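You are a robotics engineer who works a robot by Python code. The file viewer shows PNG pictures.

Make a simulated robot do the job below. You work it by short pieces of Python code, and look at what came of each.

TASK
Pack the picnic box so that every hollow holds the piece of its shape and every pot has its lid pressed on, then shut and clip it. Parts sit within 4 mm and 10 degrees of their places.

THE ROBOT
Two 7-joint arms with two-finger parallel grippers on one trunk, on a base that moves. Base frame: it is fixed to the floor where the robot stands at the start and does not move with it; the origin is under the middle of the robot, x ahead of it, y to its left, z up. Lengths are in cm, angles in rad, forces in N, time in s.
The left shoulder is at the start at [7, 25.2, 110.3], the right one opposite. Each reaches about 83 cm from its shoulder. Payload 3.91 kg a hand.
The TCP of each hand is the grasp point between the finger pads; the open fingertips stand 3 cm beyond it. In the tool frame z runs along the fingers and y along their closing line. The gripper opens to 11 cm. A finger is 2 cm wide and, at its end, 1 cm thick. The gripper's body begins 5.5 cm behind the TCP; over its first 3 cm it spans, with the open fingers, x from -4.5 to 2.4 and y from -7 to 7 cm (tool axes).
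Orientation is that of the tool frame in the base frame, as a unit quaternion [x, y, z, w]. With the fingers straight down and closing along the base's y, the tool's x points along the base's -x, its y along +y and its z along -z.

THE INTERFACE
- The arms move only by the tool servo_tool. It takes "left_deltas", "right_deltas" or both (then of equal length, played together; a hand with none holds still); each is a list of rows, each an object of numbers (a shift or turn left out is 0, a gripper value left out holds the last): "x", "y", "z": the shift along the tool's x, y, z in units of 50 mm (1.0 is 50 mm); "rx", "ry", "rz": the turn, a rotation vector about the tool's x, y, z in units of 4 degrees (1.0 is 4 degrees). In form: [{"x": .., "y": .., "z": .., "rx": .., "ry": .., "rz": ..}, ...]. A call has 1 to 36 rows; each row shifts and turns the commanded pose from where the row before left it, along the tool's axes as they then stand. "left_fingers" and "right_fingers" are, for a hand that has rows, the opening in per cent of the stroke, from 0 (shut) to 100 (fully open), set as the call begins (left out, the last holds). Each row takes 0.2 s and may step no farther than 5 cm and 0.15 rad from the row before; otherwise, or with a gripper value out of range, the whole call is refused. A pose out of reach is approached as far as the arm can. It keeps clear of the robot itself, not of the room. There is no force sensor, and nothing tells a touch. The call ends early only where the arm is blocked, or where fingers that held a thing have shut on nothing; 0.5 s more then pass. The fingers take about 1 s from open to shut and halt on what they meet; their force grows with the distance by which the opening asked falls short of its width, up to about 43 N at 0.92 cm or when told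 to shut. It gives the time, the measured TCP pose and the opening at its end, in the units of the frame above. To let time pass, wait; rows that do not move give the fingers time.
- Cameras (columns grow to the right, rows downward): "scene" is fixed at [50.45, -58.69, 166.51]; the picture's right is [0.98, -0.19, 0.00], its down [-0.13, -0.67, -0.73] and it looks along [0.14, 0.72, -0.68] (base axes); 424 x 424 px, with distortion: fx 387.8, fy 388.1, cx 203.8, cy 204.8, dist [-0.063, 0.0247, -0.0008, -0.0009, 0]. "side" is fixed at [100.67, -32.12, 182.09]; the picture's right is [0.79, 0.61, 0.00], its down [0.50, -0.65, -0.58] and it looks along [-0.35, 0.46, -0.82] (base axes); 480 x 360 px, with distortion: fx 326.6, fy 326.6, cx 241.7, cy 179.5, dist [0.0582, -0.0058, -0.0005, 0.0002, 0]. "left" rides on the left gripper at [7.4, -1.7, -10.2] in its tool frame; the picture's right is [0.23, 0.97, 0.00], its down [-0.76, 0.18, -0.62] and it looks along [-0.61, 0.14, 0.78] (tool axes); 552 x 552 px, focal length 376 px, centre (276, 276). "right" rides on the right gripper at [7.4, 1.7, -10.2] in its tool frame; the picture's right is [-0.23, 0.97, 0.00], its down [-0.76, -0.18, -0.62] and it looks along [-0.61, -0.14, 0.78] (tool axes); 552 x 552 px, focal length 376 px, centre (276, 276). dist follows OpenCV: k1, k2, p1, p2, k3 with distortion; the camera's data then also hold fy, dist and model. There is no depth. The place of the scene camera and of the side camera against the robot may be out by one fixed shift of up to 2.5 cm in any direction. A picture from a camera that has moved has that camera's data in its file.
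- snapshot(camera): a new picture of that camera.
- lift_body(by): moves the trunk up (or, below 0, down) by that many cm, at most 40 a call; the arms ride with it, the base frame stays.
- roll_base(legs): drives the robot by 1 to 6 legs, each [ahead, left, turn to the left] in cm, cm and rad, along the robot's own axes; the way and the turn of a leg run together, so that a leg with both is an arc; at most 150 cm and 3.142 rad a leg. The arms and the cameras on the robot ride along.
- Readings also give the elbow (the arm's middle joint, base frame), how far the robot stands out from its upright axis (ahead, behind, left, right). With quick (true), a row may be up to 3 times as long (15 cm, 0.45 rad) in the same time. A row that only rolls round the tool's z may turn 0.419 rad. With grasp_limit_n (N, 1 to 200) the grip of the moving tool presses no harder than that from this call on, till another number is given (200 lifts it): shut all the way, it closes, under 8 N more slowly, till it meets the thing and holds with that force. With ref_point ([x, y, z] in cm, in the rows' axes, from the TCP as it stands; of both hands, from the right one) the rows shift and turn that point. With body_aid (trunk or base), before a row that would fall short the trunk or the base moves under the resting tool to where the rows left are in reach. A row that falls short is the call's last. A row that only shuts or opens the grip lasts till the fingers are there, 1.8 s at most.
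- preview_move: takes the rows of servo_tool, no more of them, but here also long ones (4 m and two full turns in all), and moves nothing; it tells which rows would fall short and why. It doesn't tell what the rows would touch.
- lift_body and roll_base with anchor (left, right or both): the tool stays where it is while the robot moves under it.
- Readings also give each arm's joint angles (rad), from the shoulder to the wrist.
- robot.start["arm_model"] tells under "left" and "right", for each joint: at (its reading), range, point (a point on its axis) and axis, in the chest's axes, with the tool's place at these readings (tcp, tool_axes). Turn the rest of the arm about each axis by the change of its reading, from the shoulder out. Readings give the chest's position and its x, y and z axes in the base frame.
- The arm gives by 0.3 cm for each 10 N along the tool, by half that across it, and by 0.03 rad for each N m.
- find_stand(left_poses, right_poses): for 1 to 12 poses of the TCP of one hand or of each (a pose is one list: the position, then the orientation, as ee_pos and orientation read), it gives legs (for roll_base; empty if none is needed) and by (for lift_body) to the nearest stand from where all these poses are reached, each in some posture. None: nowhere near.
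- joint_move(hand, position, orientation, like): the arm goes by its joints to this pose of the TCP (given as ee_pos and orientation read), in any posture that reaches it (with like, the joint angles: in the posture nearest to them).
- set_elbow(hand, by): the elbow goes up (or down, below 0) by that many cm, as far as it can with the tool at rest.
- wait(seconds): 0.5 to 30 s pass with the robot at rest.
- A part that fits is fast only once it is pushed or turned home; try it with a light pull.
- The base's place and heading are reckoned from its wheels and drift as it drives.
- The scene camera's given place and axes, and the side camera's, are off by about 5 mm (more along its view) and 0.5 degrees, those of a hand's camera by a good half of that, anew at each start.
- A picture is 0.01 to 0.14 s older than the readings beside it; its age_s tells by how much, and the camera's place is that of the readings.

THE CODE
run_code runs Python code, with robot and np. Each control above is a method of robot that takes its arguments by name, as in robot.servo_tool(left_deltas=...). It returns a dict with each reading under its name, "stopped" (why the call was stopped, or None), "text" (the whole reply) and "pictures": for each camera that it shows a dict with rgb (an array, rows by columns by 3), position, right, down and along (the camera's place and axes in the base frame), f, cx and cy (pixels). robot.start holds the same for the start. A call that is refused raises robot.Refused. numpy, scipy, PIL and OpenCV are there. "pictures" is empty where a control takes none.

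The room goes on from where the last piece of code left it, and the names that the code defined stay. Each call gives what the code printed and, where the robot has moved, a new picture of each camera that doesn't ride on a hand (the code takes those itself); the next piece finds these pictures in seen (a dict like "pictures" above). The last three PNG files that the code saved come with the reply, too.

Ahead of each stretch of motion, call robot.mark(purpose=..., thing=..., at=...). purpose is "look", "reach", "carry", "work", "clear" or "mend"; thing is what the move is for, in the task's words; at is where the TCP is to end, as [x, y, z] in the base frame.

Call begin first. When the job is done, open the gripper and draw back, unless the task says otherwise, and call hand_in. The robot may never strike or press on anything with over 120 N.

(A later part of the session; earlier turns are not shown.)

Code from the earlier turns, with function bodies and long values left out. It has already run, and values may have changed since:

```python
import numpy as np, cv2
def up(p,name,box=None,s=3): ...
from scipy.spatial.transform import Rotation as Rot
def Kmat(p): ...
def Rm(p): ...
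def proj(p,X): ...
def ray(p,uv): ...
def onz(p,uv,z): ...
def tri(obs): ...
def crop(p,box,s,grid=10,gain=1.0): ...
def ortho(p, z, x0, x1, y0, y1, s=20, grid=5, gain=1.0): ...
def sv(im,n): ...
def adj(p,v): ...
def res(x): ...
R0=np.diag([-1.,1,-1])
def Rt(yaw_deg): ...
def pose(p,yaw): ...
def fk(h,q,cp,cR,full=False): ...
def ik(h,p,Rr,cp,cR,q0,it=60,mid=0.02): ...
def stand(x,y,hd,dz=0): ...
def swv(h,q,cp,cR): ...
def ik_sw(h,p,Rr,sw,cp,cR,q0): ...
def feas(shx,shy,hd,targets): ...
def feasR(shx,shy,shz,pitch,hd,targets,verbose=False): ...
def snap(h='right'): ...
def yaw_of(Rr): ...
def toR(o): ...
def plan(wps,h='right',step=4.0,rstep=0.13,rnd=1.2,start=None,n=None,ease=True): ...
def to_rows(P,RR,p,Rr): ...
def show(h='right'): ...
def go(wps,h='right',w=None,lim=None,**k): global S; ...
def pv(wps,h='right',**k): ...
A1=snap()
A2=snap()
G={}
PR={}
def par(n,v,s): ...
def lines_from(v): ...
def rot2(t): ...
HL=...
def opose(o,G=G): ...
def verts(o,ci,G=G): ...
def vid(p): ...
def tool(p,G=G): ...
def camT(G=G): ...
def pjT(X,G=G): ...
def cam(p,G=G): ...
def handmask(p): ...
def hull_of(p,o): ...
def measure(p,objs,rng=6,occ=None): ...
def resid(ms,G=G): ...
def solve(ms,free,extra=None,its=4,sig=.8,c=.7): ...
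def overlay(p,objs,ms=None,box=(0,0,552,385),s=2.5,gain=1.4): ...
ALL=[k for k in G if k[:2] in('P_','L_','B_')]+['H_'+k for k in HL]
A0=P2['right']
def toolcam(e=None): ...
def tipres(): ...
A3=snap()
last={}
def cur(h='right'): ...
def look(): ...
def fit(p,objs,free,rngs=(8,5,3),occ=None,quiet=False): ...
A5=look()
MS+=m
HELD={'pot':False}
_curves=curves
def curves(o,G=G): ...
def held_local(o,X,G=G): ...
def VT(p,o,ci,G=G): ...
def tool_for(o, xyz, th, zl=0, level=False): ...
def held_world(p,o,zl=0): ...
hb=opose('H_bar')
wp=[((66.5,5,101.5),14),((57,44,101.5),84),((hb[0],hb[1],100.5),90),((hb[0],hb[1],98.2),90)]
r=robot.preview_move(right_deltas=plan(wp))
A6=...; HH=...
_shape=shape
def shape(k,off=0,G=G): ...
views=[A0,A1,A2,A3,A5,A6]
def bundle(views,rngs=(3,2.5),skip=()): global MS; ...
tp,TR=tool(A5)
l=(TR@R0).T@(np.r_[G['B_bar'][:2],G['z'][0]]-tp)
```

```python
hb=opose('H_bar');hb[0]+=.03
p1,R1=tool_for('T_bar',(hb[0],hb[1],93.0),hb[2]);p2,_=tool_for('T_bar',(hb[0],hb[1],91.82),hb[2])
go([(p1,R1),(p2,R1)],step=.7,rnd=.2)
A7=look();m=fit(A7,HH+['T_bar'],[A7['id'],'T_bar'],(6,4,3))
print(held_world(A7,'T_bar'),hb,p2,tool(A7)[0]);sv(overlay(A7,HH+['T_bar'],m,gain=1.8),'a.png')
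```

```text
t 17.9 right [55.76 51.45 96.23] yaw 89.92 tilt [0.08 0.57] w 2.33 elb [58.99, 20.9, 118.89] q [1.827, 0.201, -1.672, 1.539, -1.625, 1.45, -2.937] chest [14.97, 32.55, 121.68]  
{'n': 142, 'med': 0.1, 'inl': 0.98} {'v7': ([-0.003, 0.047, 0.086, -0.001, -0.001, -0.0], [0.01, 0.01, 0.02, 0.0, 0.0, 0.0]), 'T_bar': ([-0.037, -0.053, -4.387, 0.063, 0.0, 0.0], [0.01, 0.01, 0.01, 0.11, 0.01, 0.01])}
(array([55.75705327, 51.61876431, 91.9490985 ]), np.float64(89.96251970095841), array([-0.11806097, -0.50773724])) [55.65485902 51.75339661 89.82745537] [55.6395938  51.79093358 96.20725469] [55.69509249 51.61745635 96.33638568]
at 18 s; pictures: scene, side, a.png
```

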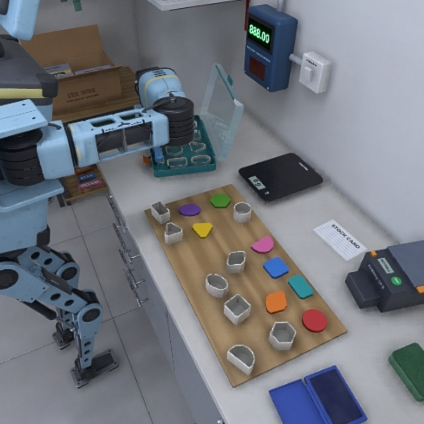

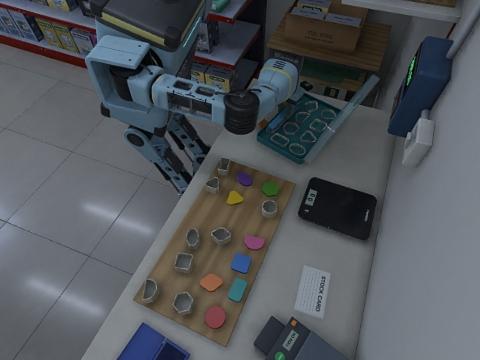

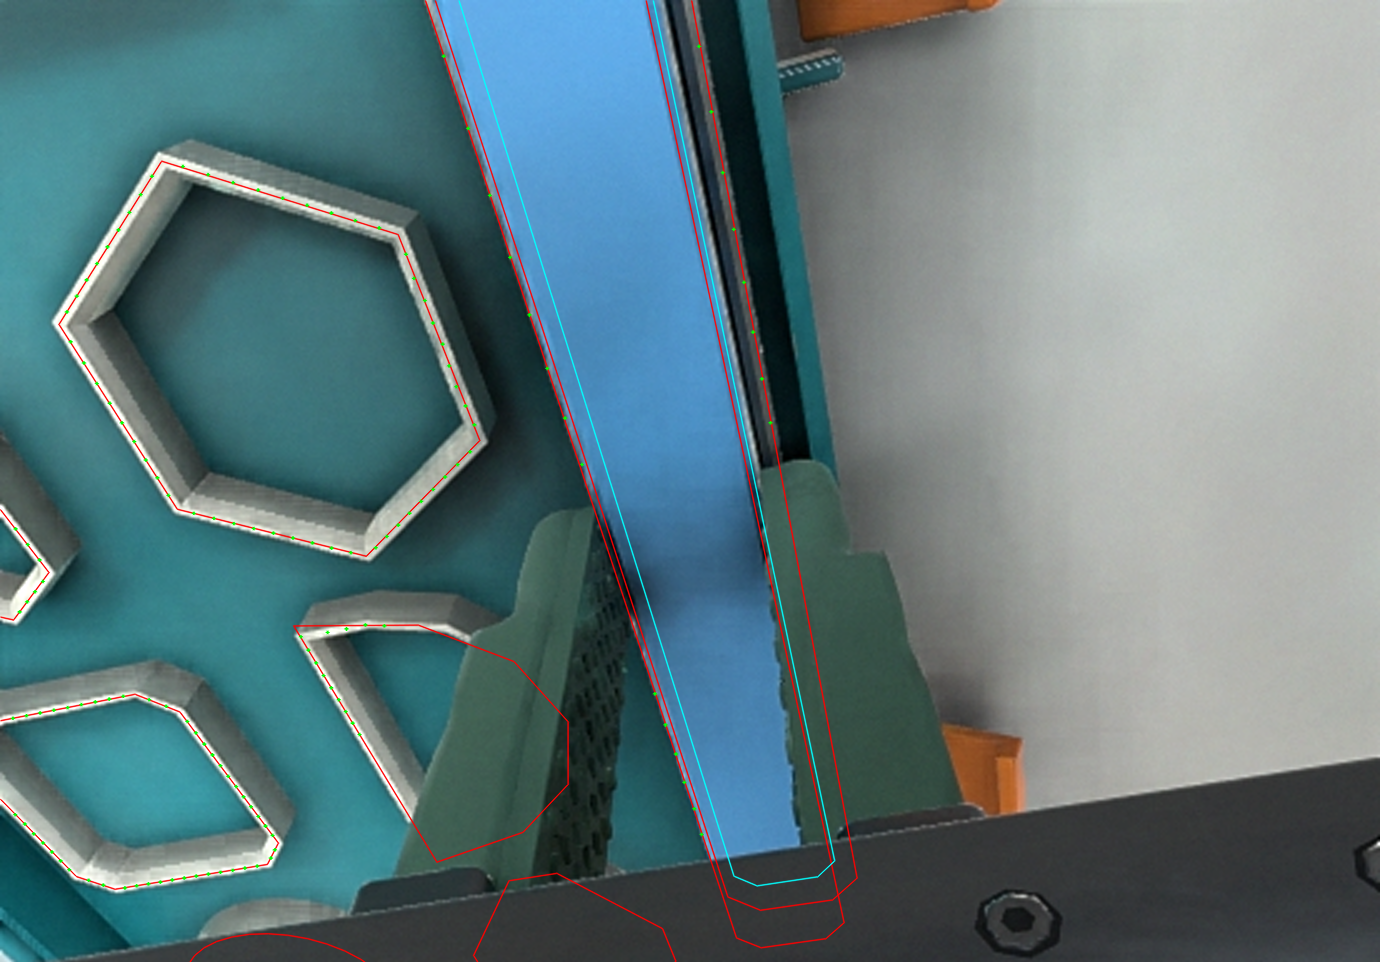

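```python
robot.mark(purpose='clear',thing='blue bar',at=[55.7,51.6,96.3])
S=robot.servo_tool(right_deltas=[{}],right_fingers=3.3/11*100);show()
A8=look();m=fit(A8,HH[:-1],[A8['id']],(6,4,3))
par('T_bar',[0,0,91.4-tool(A8)[0][2],0,0,0],[.01,.3,.01,2,.01,.01])
sv(overlay(A8,HH+['T_bar'],m,gain=1.8),'a.png');sv(np.hstack([crop(A7,(150,0,370,345),3,0,1.8),crop(A8,(150,0,370,345),3,0,1.8)]),'b.png')
```

```text
t 18.5 right [55.62 51.66 96.14] yaw 89.92 tilt [-0.16  0.  ] w 3.34 elb [58.91, 21.24, 119.09] q [1.826, 0.195, -1.674, 1.534, -1.621, 1.456, -2.937] chest [14.99, 32.63, 121.6]  
{'n': 109, 'med': 0.09, 'inl': 0.99} {'v8': ([-0.015, 0.01, 0.001, 0.0, -0.001, 0.0], [0.01, 0.01, 0.02, 0.0, 0.0, 0.0])}
at 19 s; pictures: scene, side, a.png, b.png
```

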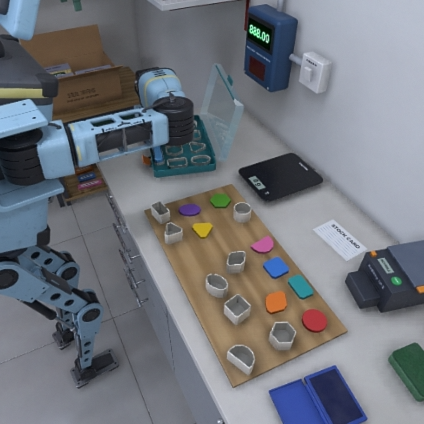

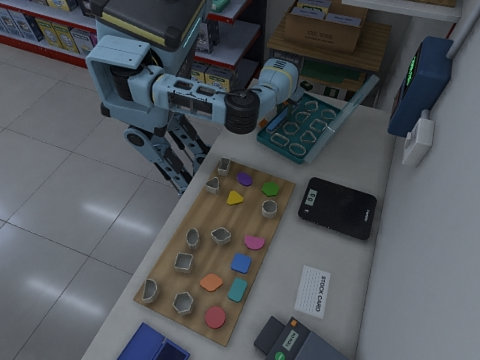

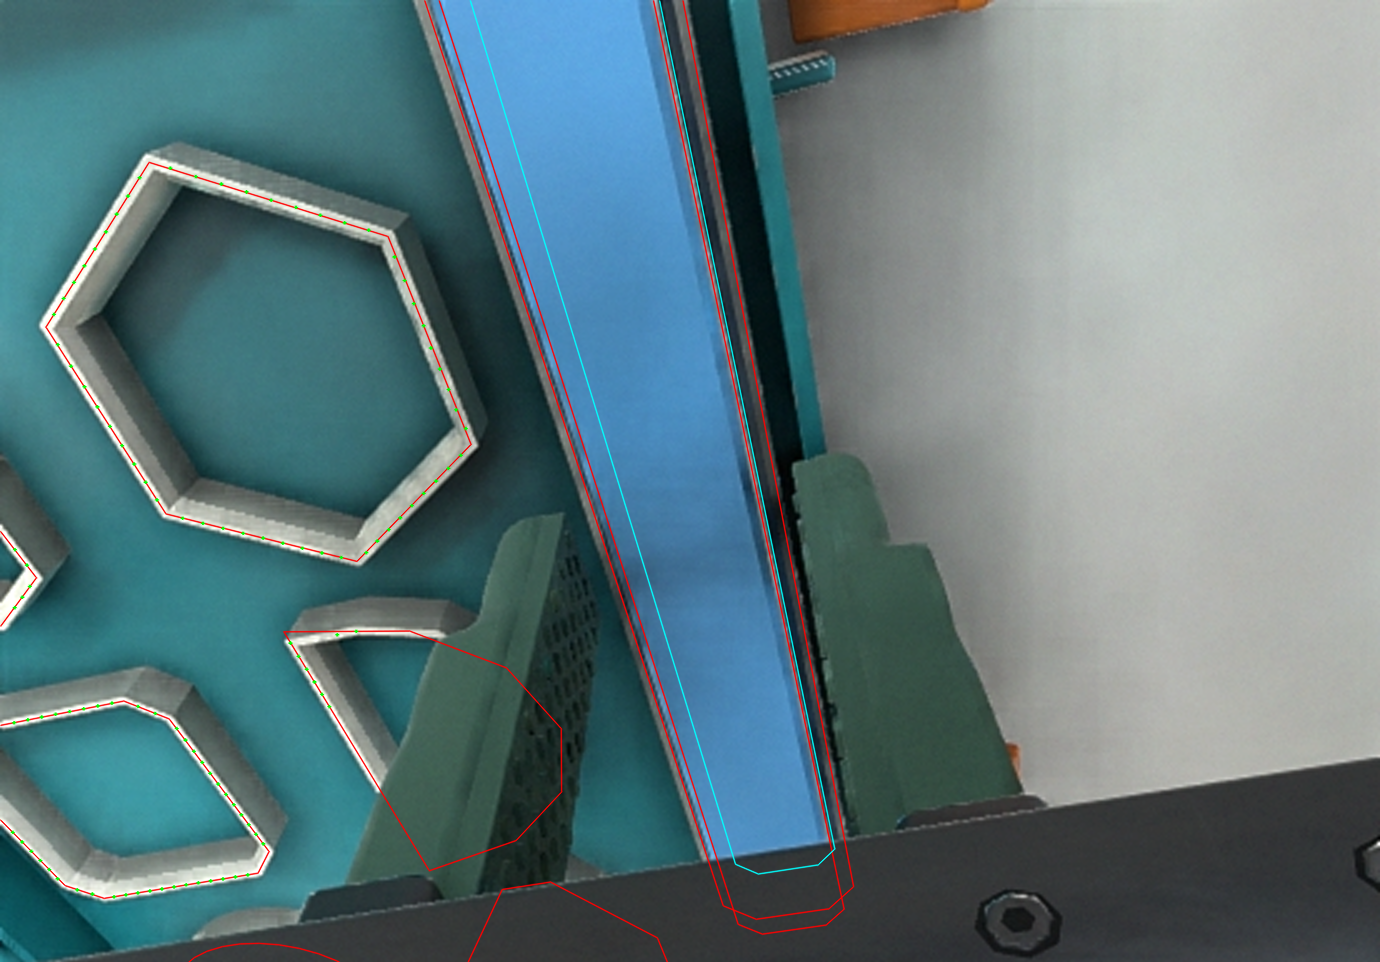

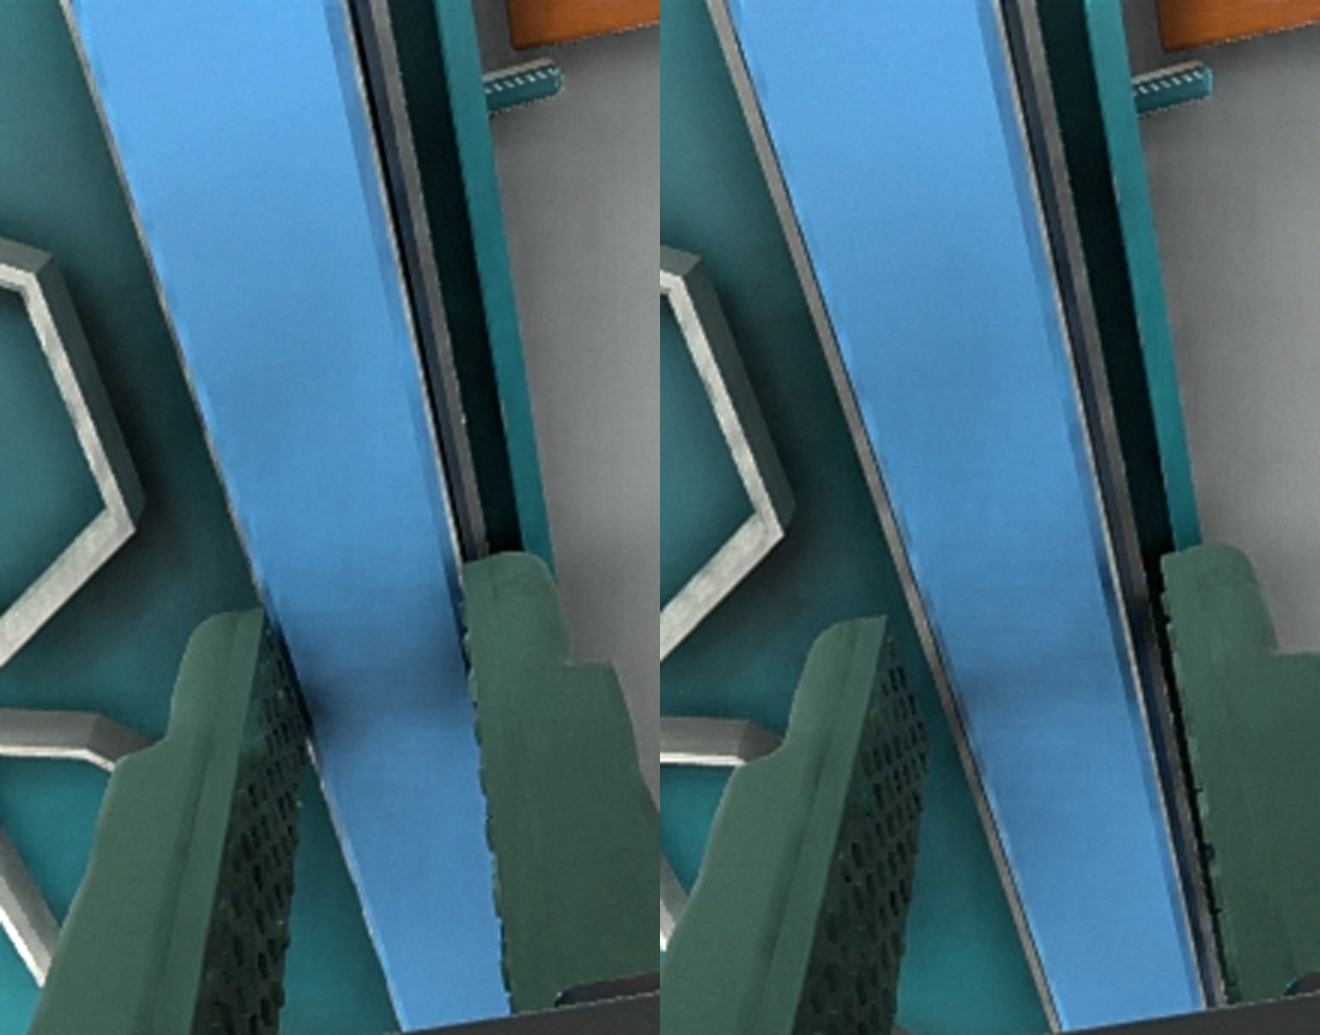

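```python
ALL.remove('H_bar');HH.remove('H_bar')
def safe(wp,h='right',**k):
    r=robot.preview_move(**{h+'_deltas':plan(wp,h,**k)})
    if 'every row is in reach' not in r['text']: raise RuntimeError(r['text'])
    if r['text'].strip()!='every row is in reach':print(r['text'])
def near(p,objs,r=16):
    return [o for o in objs if np.linalg.norm(opose(o)[:2]-tool(p)[0][:2])<r]
def reach_lid(k,dpsi,w,via=(),zt=100.5):
    l=G['L_'+k];p,Rr=cur();psi=l[2]+dpsi
    wp=[((p[0],p[1],max(zt,p[2])),Rr)]+list(via)+[((l[0],l[1],zt-.5),psi),((l[0],l[1],96.0),psi)]
    safe(wp);robot.mark(purpose='reach',thing=NAME[k]+' lid',at=[l[0],l[1],94.15])
    go(wp,w=w);return see_lid(k)
def see_lid(k):
    p=look();o='L_'+k;old=G[o].copy();oth=[x for x in near(p,ALL) if x!=o]
    m=fit(p,oth,[p['id']],(6,4,3),ALL);m+=fit(p,[o],[o],(10,6,3),ALL);print('lid moved',np.round(G[o]-old,2),'tool',np.round(tool(p)[0],2))
    sv(overlay(p,near(p,ALL),m),'a.png');return p
NAME=dict(oval='oval',tri='triangular',round='round',rect='oblong',sq='square',hex='hexagonal',D='half-round',dia='diamond')
v=shape('oval',.3);print(np.degrees(lines_from(v)[0]),lines_from(v)[1])
p=reach_lid('oval',-10,5.7)
```

```text
[  22.09846422   56.57798139   79.97217731  100.02782269  123.42201861
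  157.90153578 -157.90153578 -123.42201861 -100.02782269  -79.97217731
  -56.57798139  -22.09846422] [2.87159675 2.38830155 2.10364644 2.10364644 2.38830155 2.87159675
 2.87159675 2.38830155 2.10364644 2.10364644 2.38830155 2.87159675]
t 22.6 right [61.24 18.92 96.05] yaw -18.76 tilt [ 0.11 -0.02] w 5.74 elb [53.52, -10.38, 120.24] q [1.857, 1.196, -1.738, 2.159, -1.689, 1.417, -1.412] chest [14.98, 32.61, 121.59]  
{'n': 95, 'med': 0.24, 'inl': 0.96} {'v9': ([0.047, -0.087, 0.063, 0.0, -0.001, 0.001], [0.01, 0.01, 0.02, 0.0, 0.0, 0.0])}
{'n': 39, 'med': 0.16, 'inl': 0.9} {'L_oval': ([61.458, 19.045, -9.417], [0.01, 0.01, 0.5])}
lid moved [-0.05  0.03 -0.64] tool [61.36 18.86 96.15]
at 23 s; pictures: scene, side, a.png
```

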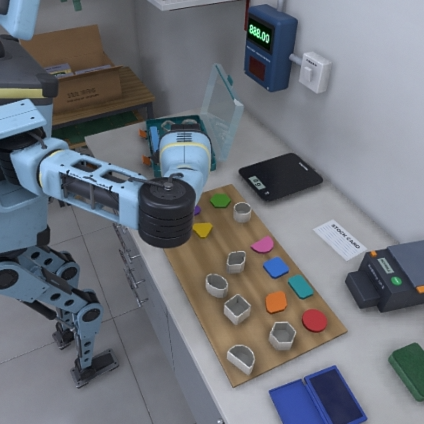

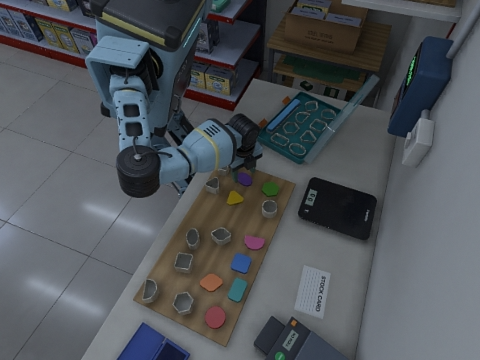

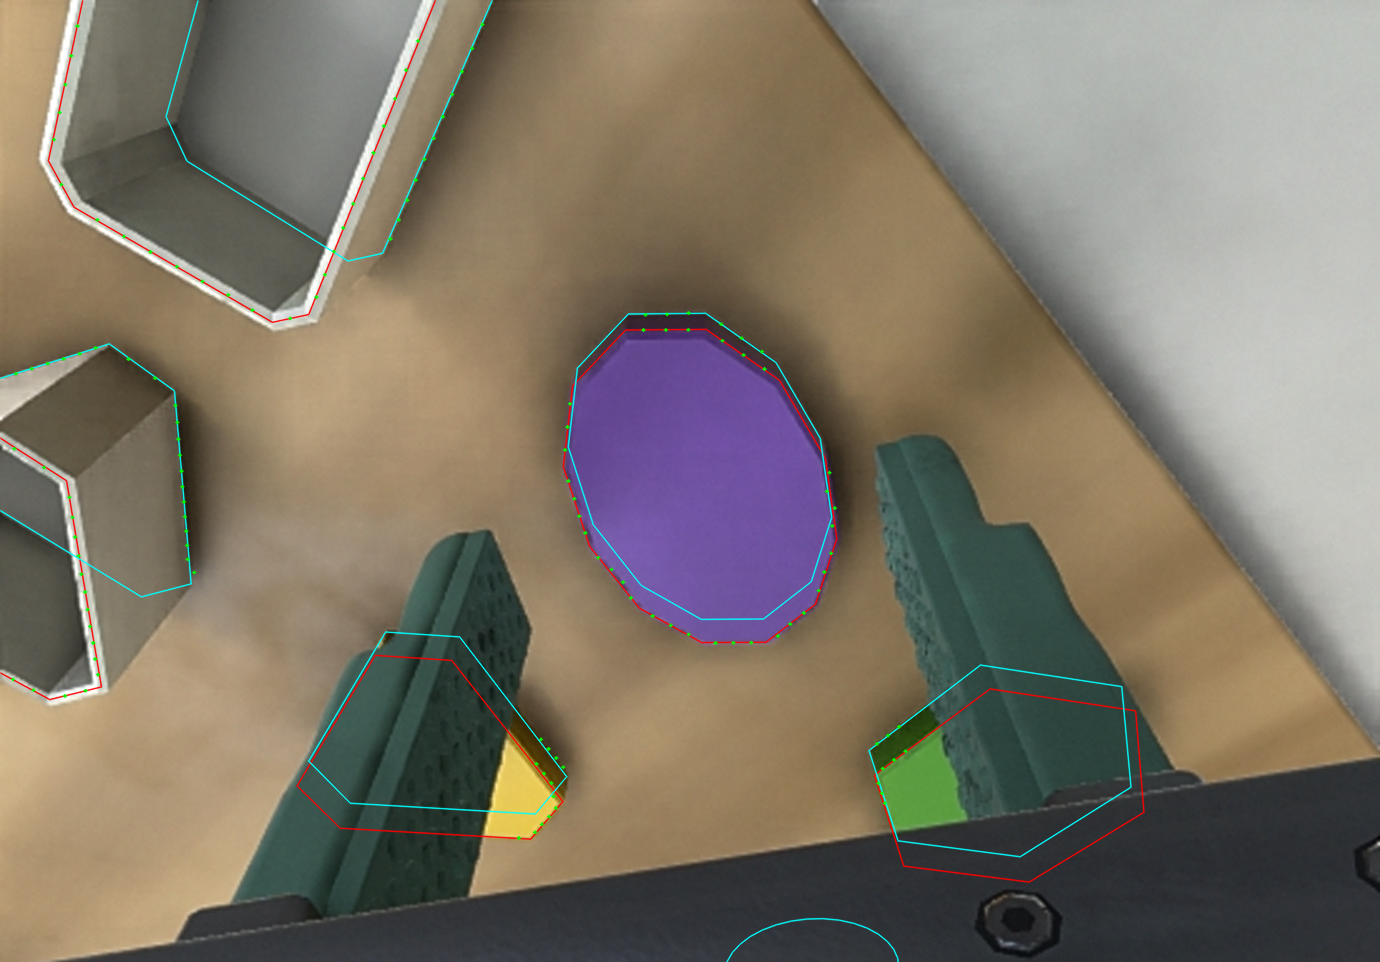

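```python
views.append(p)
def rebundle(new,objs):
    global MS
    MS=MS+measure(new,objs,3,ALL+[o for o in G if o[0]=='T' and HELD.get('o')==o])
    info,sd=solve(MS,[k for k in G if k[0] not in'TBv' and k not in('s_bar','hang')]+sorted({m[0]['id'] for m in MS}),tipres);print(info)
    for k in('z','ext','off'):print(k,np.round(G[k],3),np.round(sd[k],3))
rebundle(p,near(p,ALL))
def grab_lid(k,dpsi,zt=.15):
    global S
    l=G['L_'+k];go([((l[0],l[1],G['z'][0]+3+zt),l[2]+dpsi)],step=1.5)
    S=robot.servo_tool(right_deltas=[{}],right_fingers=0,grasp_limit_n=40);show()
    if 'L_'+k in ALL:ALL.remove('L_'+k)
    o='T_'+k;HELD.update(pot=False,o=o);p=look();par(o,[0,0,-3-zt,-dpsi,0,0],1)
    m=fit(p,near(p,ALL),[p['id']],(6,4,3),ALL+[o])
    par(o,[0,0,G['z'][0]-tool(p)[0][2],-dpsi,0,0],[.5,.3,.03,8,.3,.3]);m+=fit(p,[o],[o],(8,5,3))
    print('tool',tool(p)[0],held_world(p,o));sv(overlay(p,near(p,ALL)+[o],m),'a.png');return p
p=grab_lid('oval',-10)
```

```text
{'n': 1796, 'med': 0.11, 'inl': 0.99}
z [90.906  3.246  0.772  1.73  92.326] [0.097 0.012 0.01  0.3   0.103]
ext [-0.239  0.022  0.23   0.004  0.004  0.002] [0.048 0.028 0.082 0.001 0.001 0.001]
off [0.311 0.321] [0.005 0.007]
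t 23.6 right [61.58 19.18 93.9 ] yaw -19.23 tilt [ 0.23 -0.04] w 5.74 elb [53.44, -9.84, 119.37] q [1.813, 1.176, -1.752, 2.135, -1.731, 1.379, -1.401] chest [14.99, 32.61, 121.59]  
t 24.7 right [61.57 19.17 93.91] yaw -19.23 tilt [ 0.23 -0.04] w 4.15 elb [53.44, -9.84, 119.37] q [1.813, 1.178, -1.752, 2.135, -1.731, 1.379, -1.401] chest [14.99, 32.61, 121.59]  
{'n': 43, 'med': 0.1, 'inl': 1.0} {'v10': ([0.046, -0.089, 0.042, -0.0, 0.001, 0.0], [0.01, 0.03, 0.04, 0.0, 0.0, 0.0])}
{'n': 30, 'med': 0.1, 'inl': 1.0} {'T_oval': ([-0.054, 0.036, -3.101, 10.26, 0.005, 0.183], [0.01, 0.01, 0.02, 0.45, 0.29, 0.25])}
tool [61.5425058  19.07197911 93.98939489] (array([61.50859328, 19.11686749, 90.88864559]), np.float64(-8.95800235419855), array([0.0745964 , 0.06102724]))
at 25 s; pictures: scene, side, a.png
```

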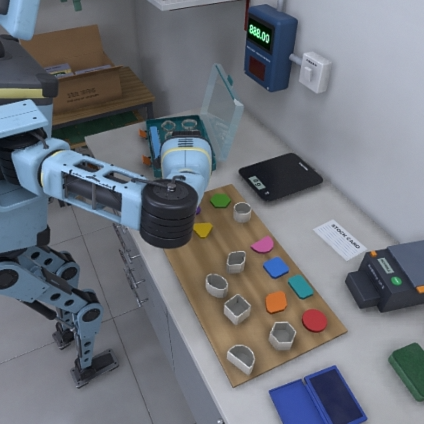

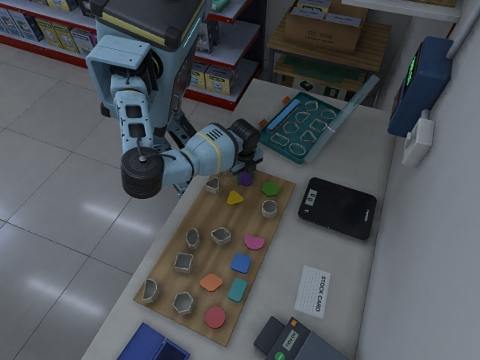

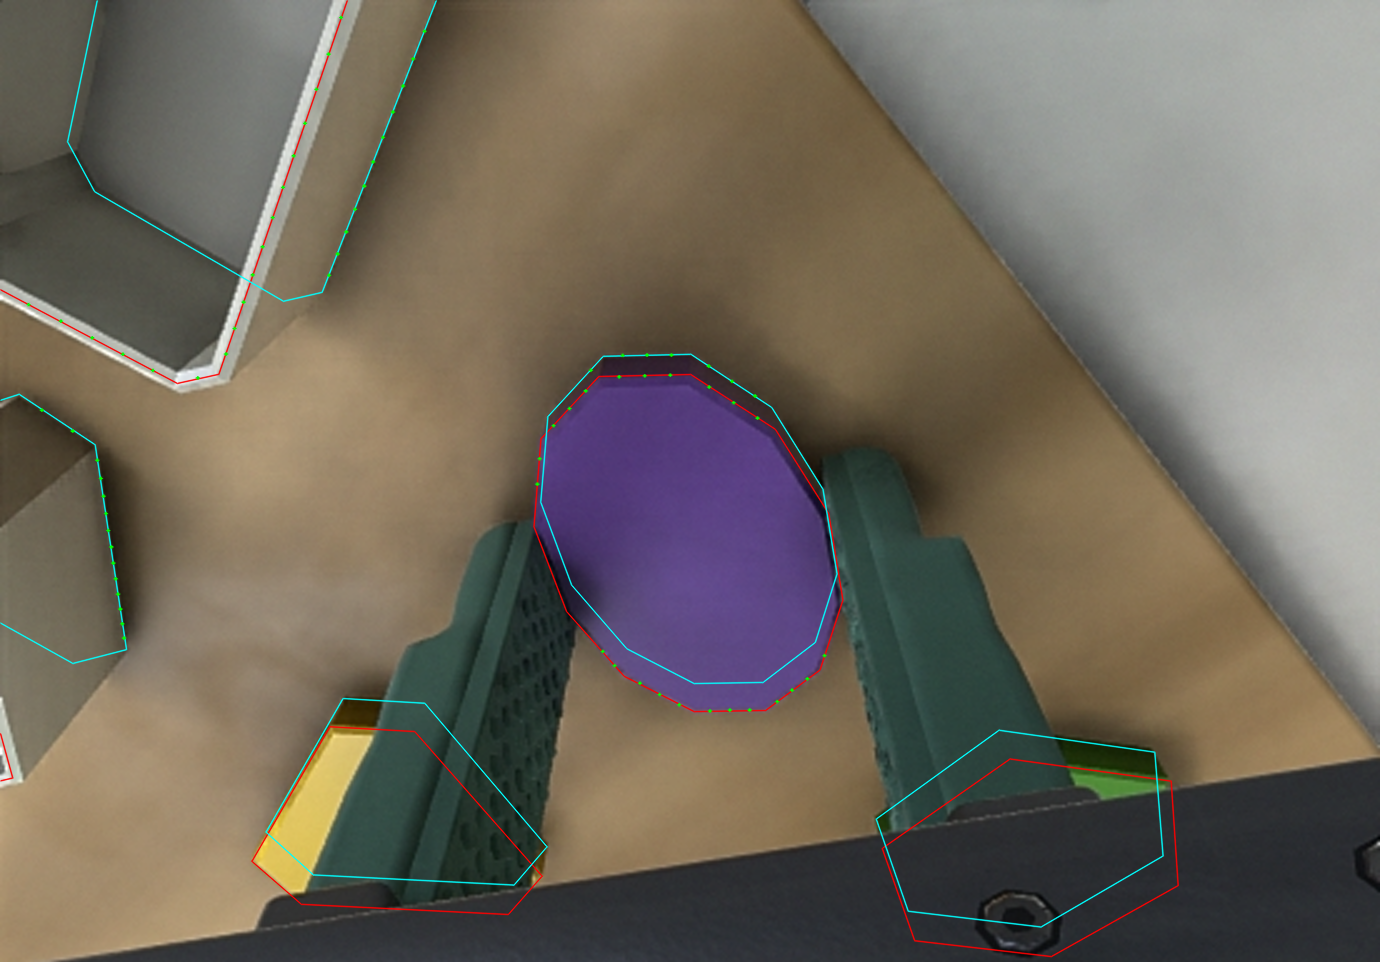

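```python
SYM=dict(oval=180,tri=120,round=1,rect=180,sq=90,hex=60,D=360,dia=180)
def rimz():return G['z'][0]+G['z'][1]
TH={}
def pot_th(k):
    if k=='round':return TH[k]
    t=G['P_'+k][2];return t+SYM[k]*np.round((TH[k]-t)/SYM[k])
def to_pot(k,th,hz=4,via=(),zt=100.5):
    TH[k]=th;o='T_'+k;q=G['P_'+k];p,Rr=cur();pt,Rn=tool_for(o,(q[0],q[1],rimz()+hz),pot_th(k))
    wp=[((p[0],p[1],zt),Rr)]+list(via)+([((pt[0],pt[1],zt),Rn)] if pt[2]<zt-.5 else [])+[(pt,Rn)]
    safe(wp);robot.mark(purpose='carry',thing=NAME[k]+' lid',at=[pt[0],pt[1],rimz()+3.1]);go(wp);return see_pot(k)
def see_pot(k,rngs=(10,6,3),yaw_sd=20):
    o='T_'+k;P='P_'+k;p=look();old=G[P].copy();oth=[x for x in near(p,ALL) if x!=P and x in KNOWN]
    m=fit(p,[o],[o],(6,3));m+=fit(p,oth,[p['id']],(6,4,3),ALL+[o])
    PR[P]=(old.copy(),np.array([2,2,yaw_sd]));m+=fit(p,[P],[P],rngs,ALL+[o]);KNOWN.add(P)
    X,th,tl=held_world(p,o);print('pot moved',np.round(G[P]-old,2),'| lid-pot',np.round(X-np.r_[G[P][:2],rimz()],3),'dth %.2f'%((th-pot_th(k)+180)%360-180),'tilt',np.round(tl,2),'tool',np.round(tool(p)[0],2))
    sv(overlay(p,near(p,ALL,22)+[o],m),'a.png');return p
KNOWN={'P_oval','P_dia','P_tri','P_rect','P_round','L_tri','L_hex','L_sq'}
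MS=[m for m in MS]
p=to_pot('oval',-47,4.5)
```

```text
t 27.1 right [ 63.45  -8.09 101.92] yaw -57.23 tilt [-0.35  0.32] w 4.15 elb [35.84, -21.66, 120.35] q [1.955, 1.836, -1.635, 1.958, -1.58, 1.585, -1.59] chest [14.98, 32.6, 121.63]  
{'n': 29, 'med': 0.14, 'inl': 0.93} {'T_oval': ([-0.051, 0.04, -3.092, 10.359, 0.026, 0.082], [0.01, 0.01, 0.03, 0.55, 0.29, 0.25])}
{'n': 92, 'med': 0.1, 'inl': 1.0} {'v11': ([-0.079, -0.091, -0.084, -0.001, 0.001, 0.001], [0.02, 0.02, 0.03, 0.0, 0.0, 0.0])}
{'n': 23, 'med': 0.18, 'inl': 0.96} {'P_oval': ([63.214, -8.076, -46.671], [0.02, 0.01, 1.14])}
pot moved [0.01 0.01 0.39] | lid-pot [ 0.04  -0.052  4.544] dth -0.20 tilt [ 0.4  -0.35] tool [ 63.27  -8.21 101.79]
at 27 s; pictures: scene, side, a.png
```

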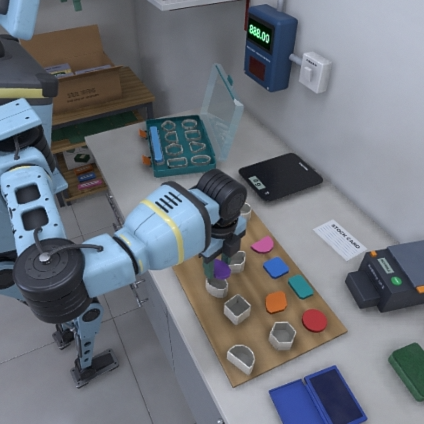

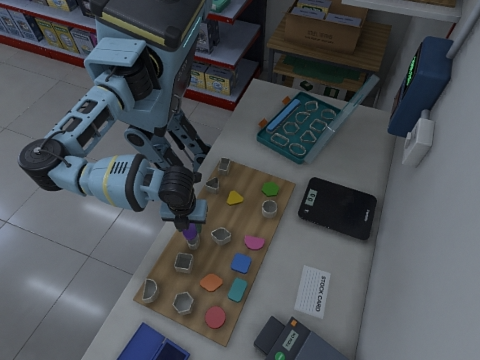

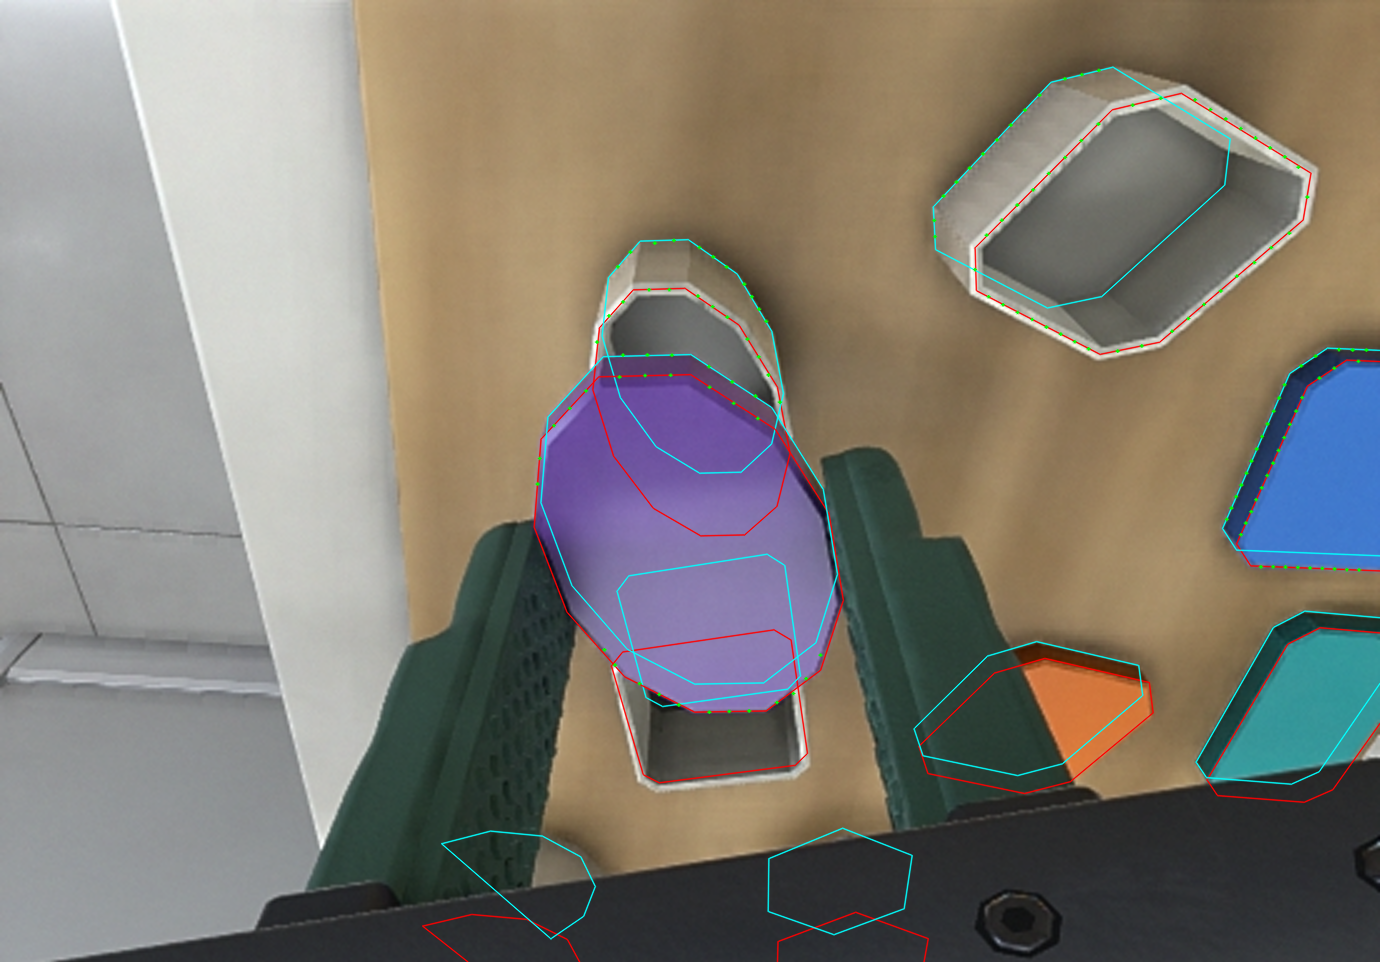

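```python
rebundle(p,['P_oval','P_dia','L_sq','L_dia','L_rect'])
def lid_to(k,hz,step=2.0,**kw):
    q=G['P_'+k];pt,Rn=tool_for('T_'+k,(q[0],q[1],rimz()+hz),pot_th(k));go([(pt,Rn)],step=step,**kw)
fit(p,['T_oval'],['T_oval'],(3,))
lid_to('oval',.3);p=see_pot('oval',(5,3),.5)
```

```text
{'n': 1955, 'med': 0.1, 'inl': 0.99}
z [90.856  3.246  0.771  1.73  92.261] [0.086 0.011 0.009 0.3   0.092]
ext [-0.273  0.019  0.298  0.004  0.004  0.001] [0.04  0.024 0.069 0.001 0.001 0.001]
off [0.309 0.32 ] [0.005 0.007]
{'n': 29, 'med': 0.22, 'inl': 0.93} {'T_oval': ([-0.035, 0.044, -3.109, 10.52, 0.029, 0.208], [0.01, 0.01, 0.02, 0.52, 0.29, 0.25])}
t 28.3 right [63.42 -8.27 97.47] yaw -57.64 tilt [ 0.09 -0.31] w 4.15 elb [35.87, -21.89, 120.66] q [1.885, 1.824, -1.716, 1.953, -1.63, 1.442, -1.573] chest [14.97, 32.6, 121.64]  
{'n': 31, 'med': 0.16, 'inl': 0.97} {'T_oval': ([-0.032, 0.039, -3.116, 10.479, 0.006, 0.248], [0.01, 0.01, 0.03, 0.54, 0.29, 0.26])}
{'n': 54, 'med': 0.1, 'inl': 1.0} {'v12': ([-0.058, 0.032, -0.021, 0.0, 0.0, 0.001], [0.02, 0.01, 0.03, 0.0, 0.0, 0.0])}
{'n': 11, 'med': 0.26, 'inl': 1.0} {'P_oval': ([63.286, -8.087, -46.949], [0.02, 0.01, 0.47])}
pot moved [ 0.02 -0.01  0.08] | lid-pot [ 0.108 -0.102  0.274] dth -0.21 tilt [0.02 0.12] tool [63.37 -8.22 97.49]
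at 28 s; pictures: scene, side, a.png
```

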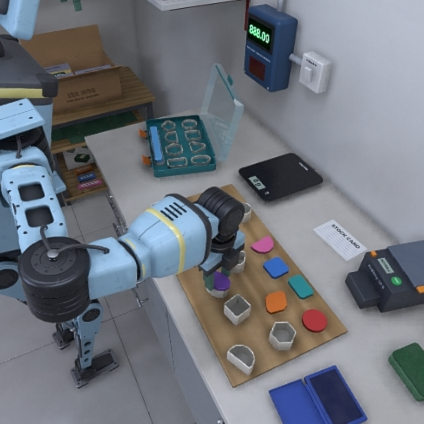

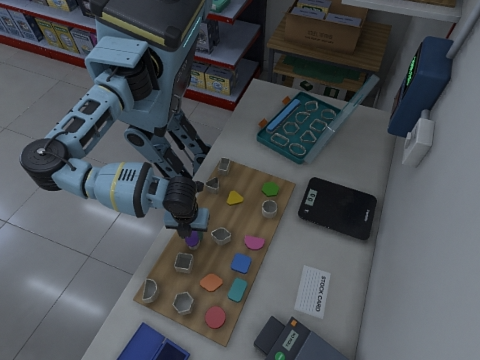

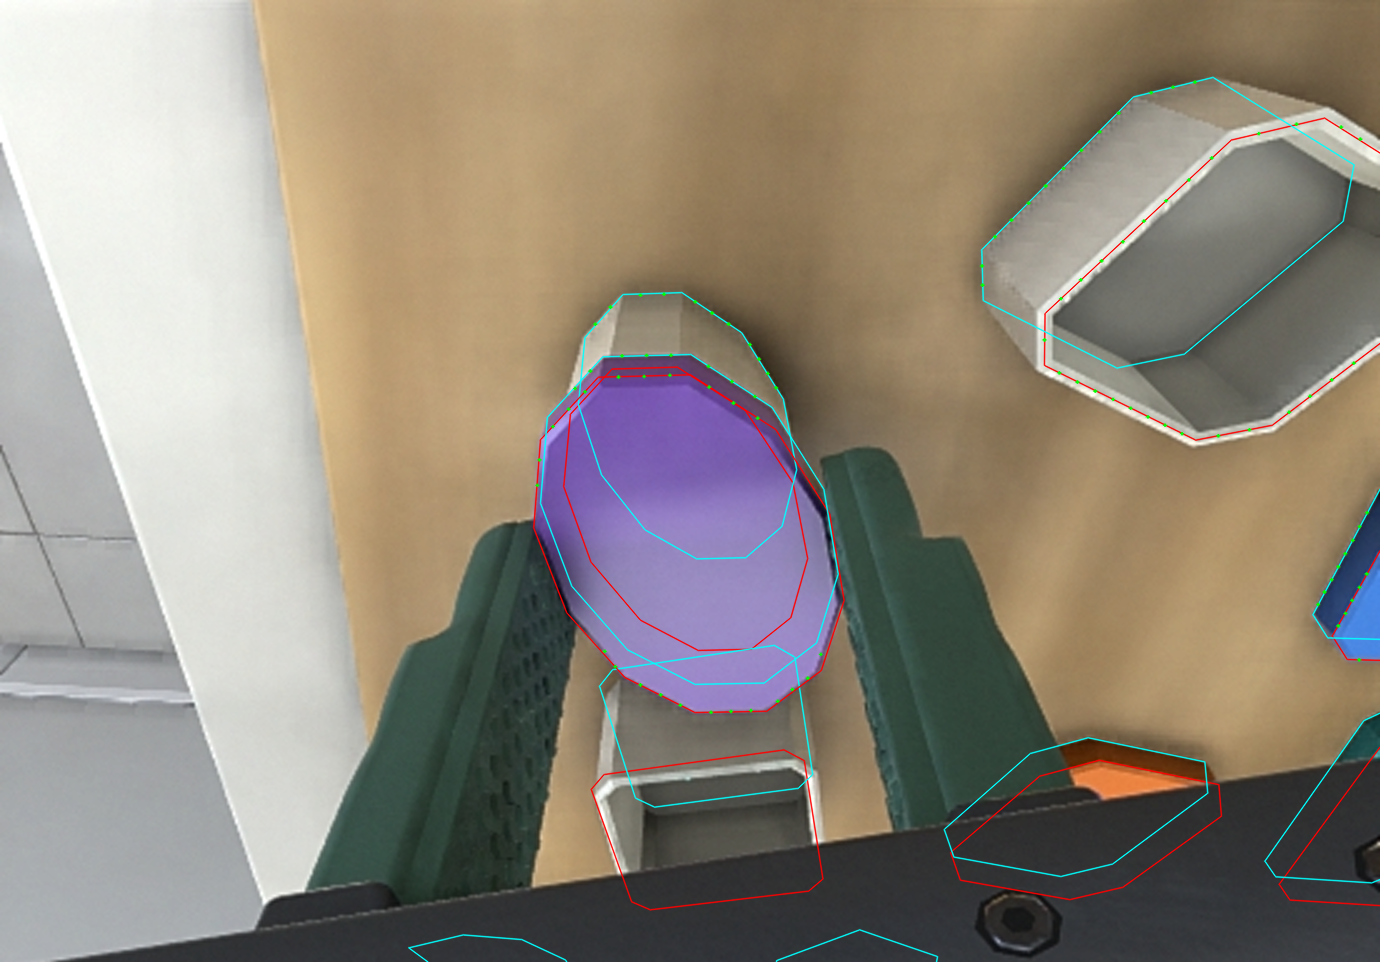

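```python
def press(k,depth,first=None):
    q=G['P_'+k];o='T_'+k;X=held_world(last['right'],o)[0];h0=X[2]-rimz()
    hs=([max(.15,h0*.5),.08] if h0>.1 else [])+list(np.linspace(min(h0,0),-depth,max(2,int(np.ceil((depth+min(h0,0))/.3)))+1)[1:])
    ps=[tool_for(o,(q[0],q[1],rimz()+h),pot_th(k)) for h in hs]
    robot.mark(purpose='work',thing=NAME[k]+' lid',at=list(ps[-1][0]))
    run([a for a,b in ps],[b for a,b in ps]);return see_pot(k,(5,3),.5)
def run(P,RR,h='right',**kw):
    global S
    S=robot.servo_tool(**{h+'_deltas':to_rows(np.array(P,float),RR,*cur(h))},**kw);show(h)
p=press('oval',.7)
```

```text
t 29.5 right [63.31 -8.01 96.98] yaw -57.23 tilt [0.47 0.14] w 4.15 elb [35.72, -21.63, 120.5] q [1.873, 1.827, -1.726, 1.957, -1.632, 1.412, -1.58] chest [14.96, 32.75, 121.83]  
{'n': 32, 'med': 0.18, 'inl': 0.94} {'T_oval': ([-0.033, 0.035, -3.117, 10.345, 0.005, 0.259], [0.01, 0.01, 0.02, 0.54, 0.29, 0.25])}
{'n': 47, 'med': 0.1, 'inl': 1.0} {'v13': ([-0.081, -0.022, -0.016, 0.0, 0.001, 0.001], [0.02, 0.01, 0.03, 0.0, 0.0, 0.0])}
{'n': 9, 'med': 0.14, 'inl': 1.0} {'P_oval': ([63.218, -8.061, -46.894], [0.02, 0.01, 0.49])}
pot moved [-0.07  0.03  0.05] | lid-pot [-0.051  0.044 -0.281] dth 0.06 tilt [-0.24 -0.29] tool [63.14 -8.07 96.94]
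at 30 s; pictures: scene, side, a.png
```

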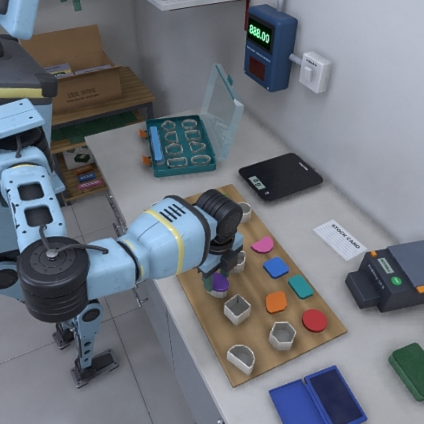

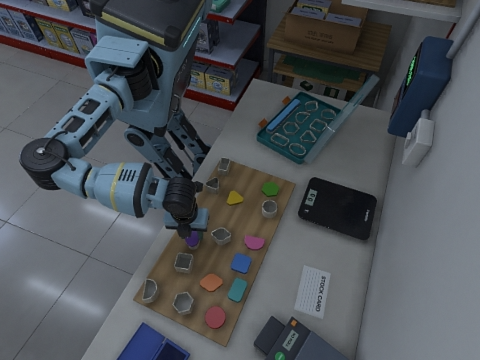

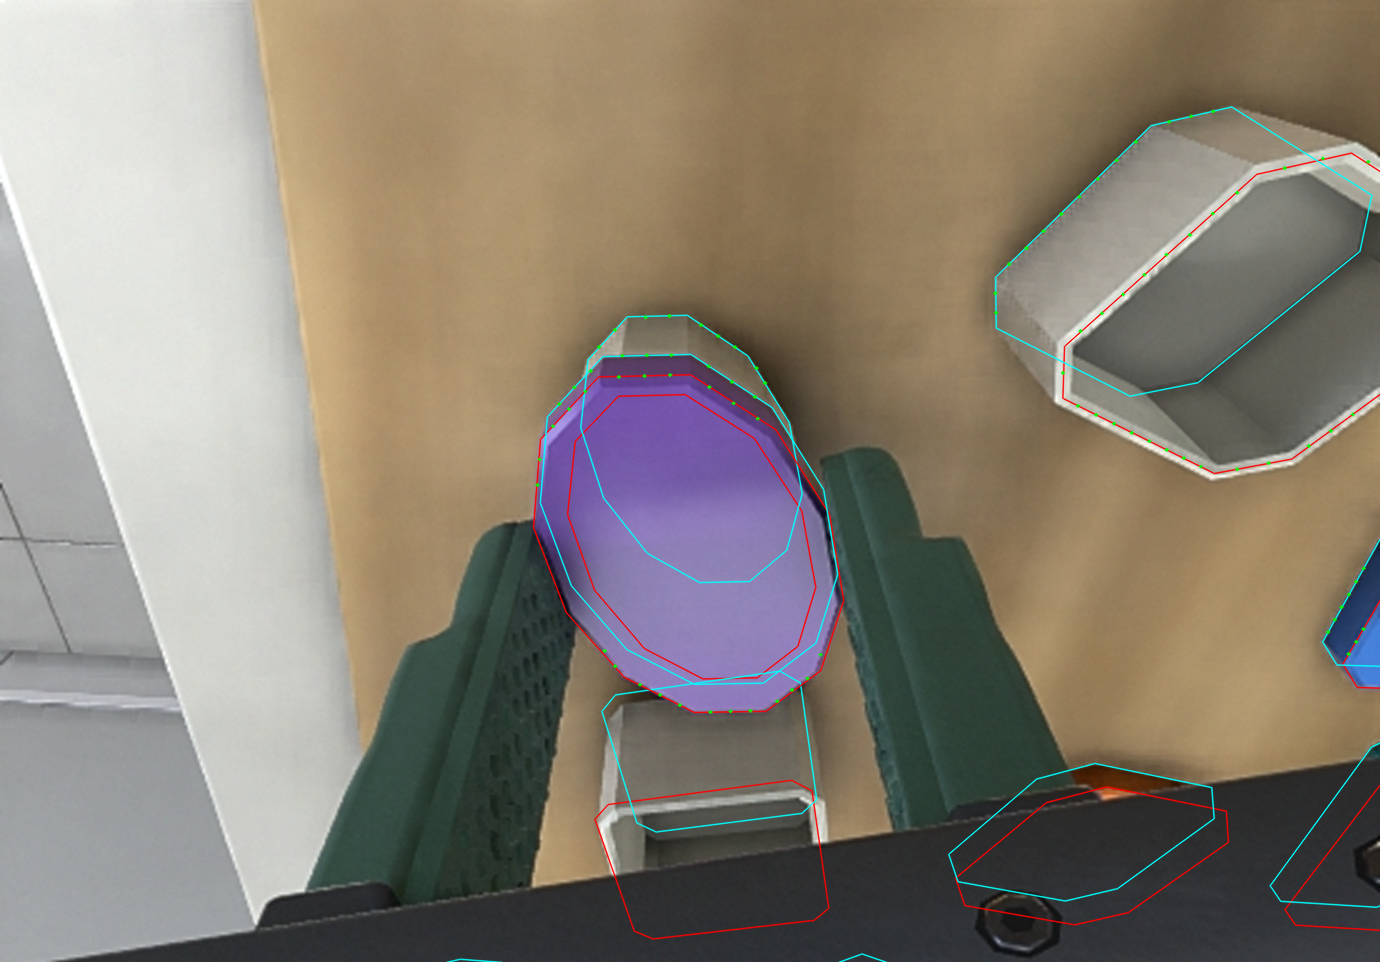

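```python
def rel(d,n=2,h='right',**kw):
    p0,Rr=cur(h);run([p0+np.array(d,float)*(i+1)/n for i in range(n)],[Rr]*n,h,**kw)
rel((0,0,-.6),3);p=see_pot('oval',(5,3),.5)
```

```text
t 30.3 right [63.08 -8.08 96.79] yaw -57.38 tilt [ 0.4  -0.22] w 4.15 elb [35.99, -21.77, 120.53] q [1.868, 1.82, -1.726, 1.953, -1.637, 1.41, -1.574] chest [14.74, 32.69, 121.68]  
{'n': 32, 'med': 0.15, 'inl': 0.94} {'T_oval': ([-0.034, 0.036, -3.115, 10.4, -0.004, 0.253], [0.01, 0.01, 0.02, 0.54, 0.29, 0.25])}
{'n': 47, 'med': 0.12, 'inl': 1.0} {'v14': ([0.047, 0.03, 0.046, 0.001, -0.0, 0.0], [0.02, 0.01, 0.03, 0.0, 0.0, 0.0])}
{'n': 7, 'med': 0.18, 'inl': 1.0} {'P_oval': ([63.232, -8.006, -46.841], [0.03, 0.02, 0.49])}
pot moved [0.01 0.06 0.05] | lid-pot [-0.036  0.047 -0.39 ] dth -0.08 tilt [-0.23  0.01] tool [63.16 -7.99 96.83]
at 30 s; pictures: scene, side, a.png
```

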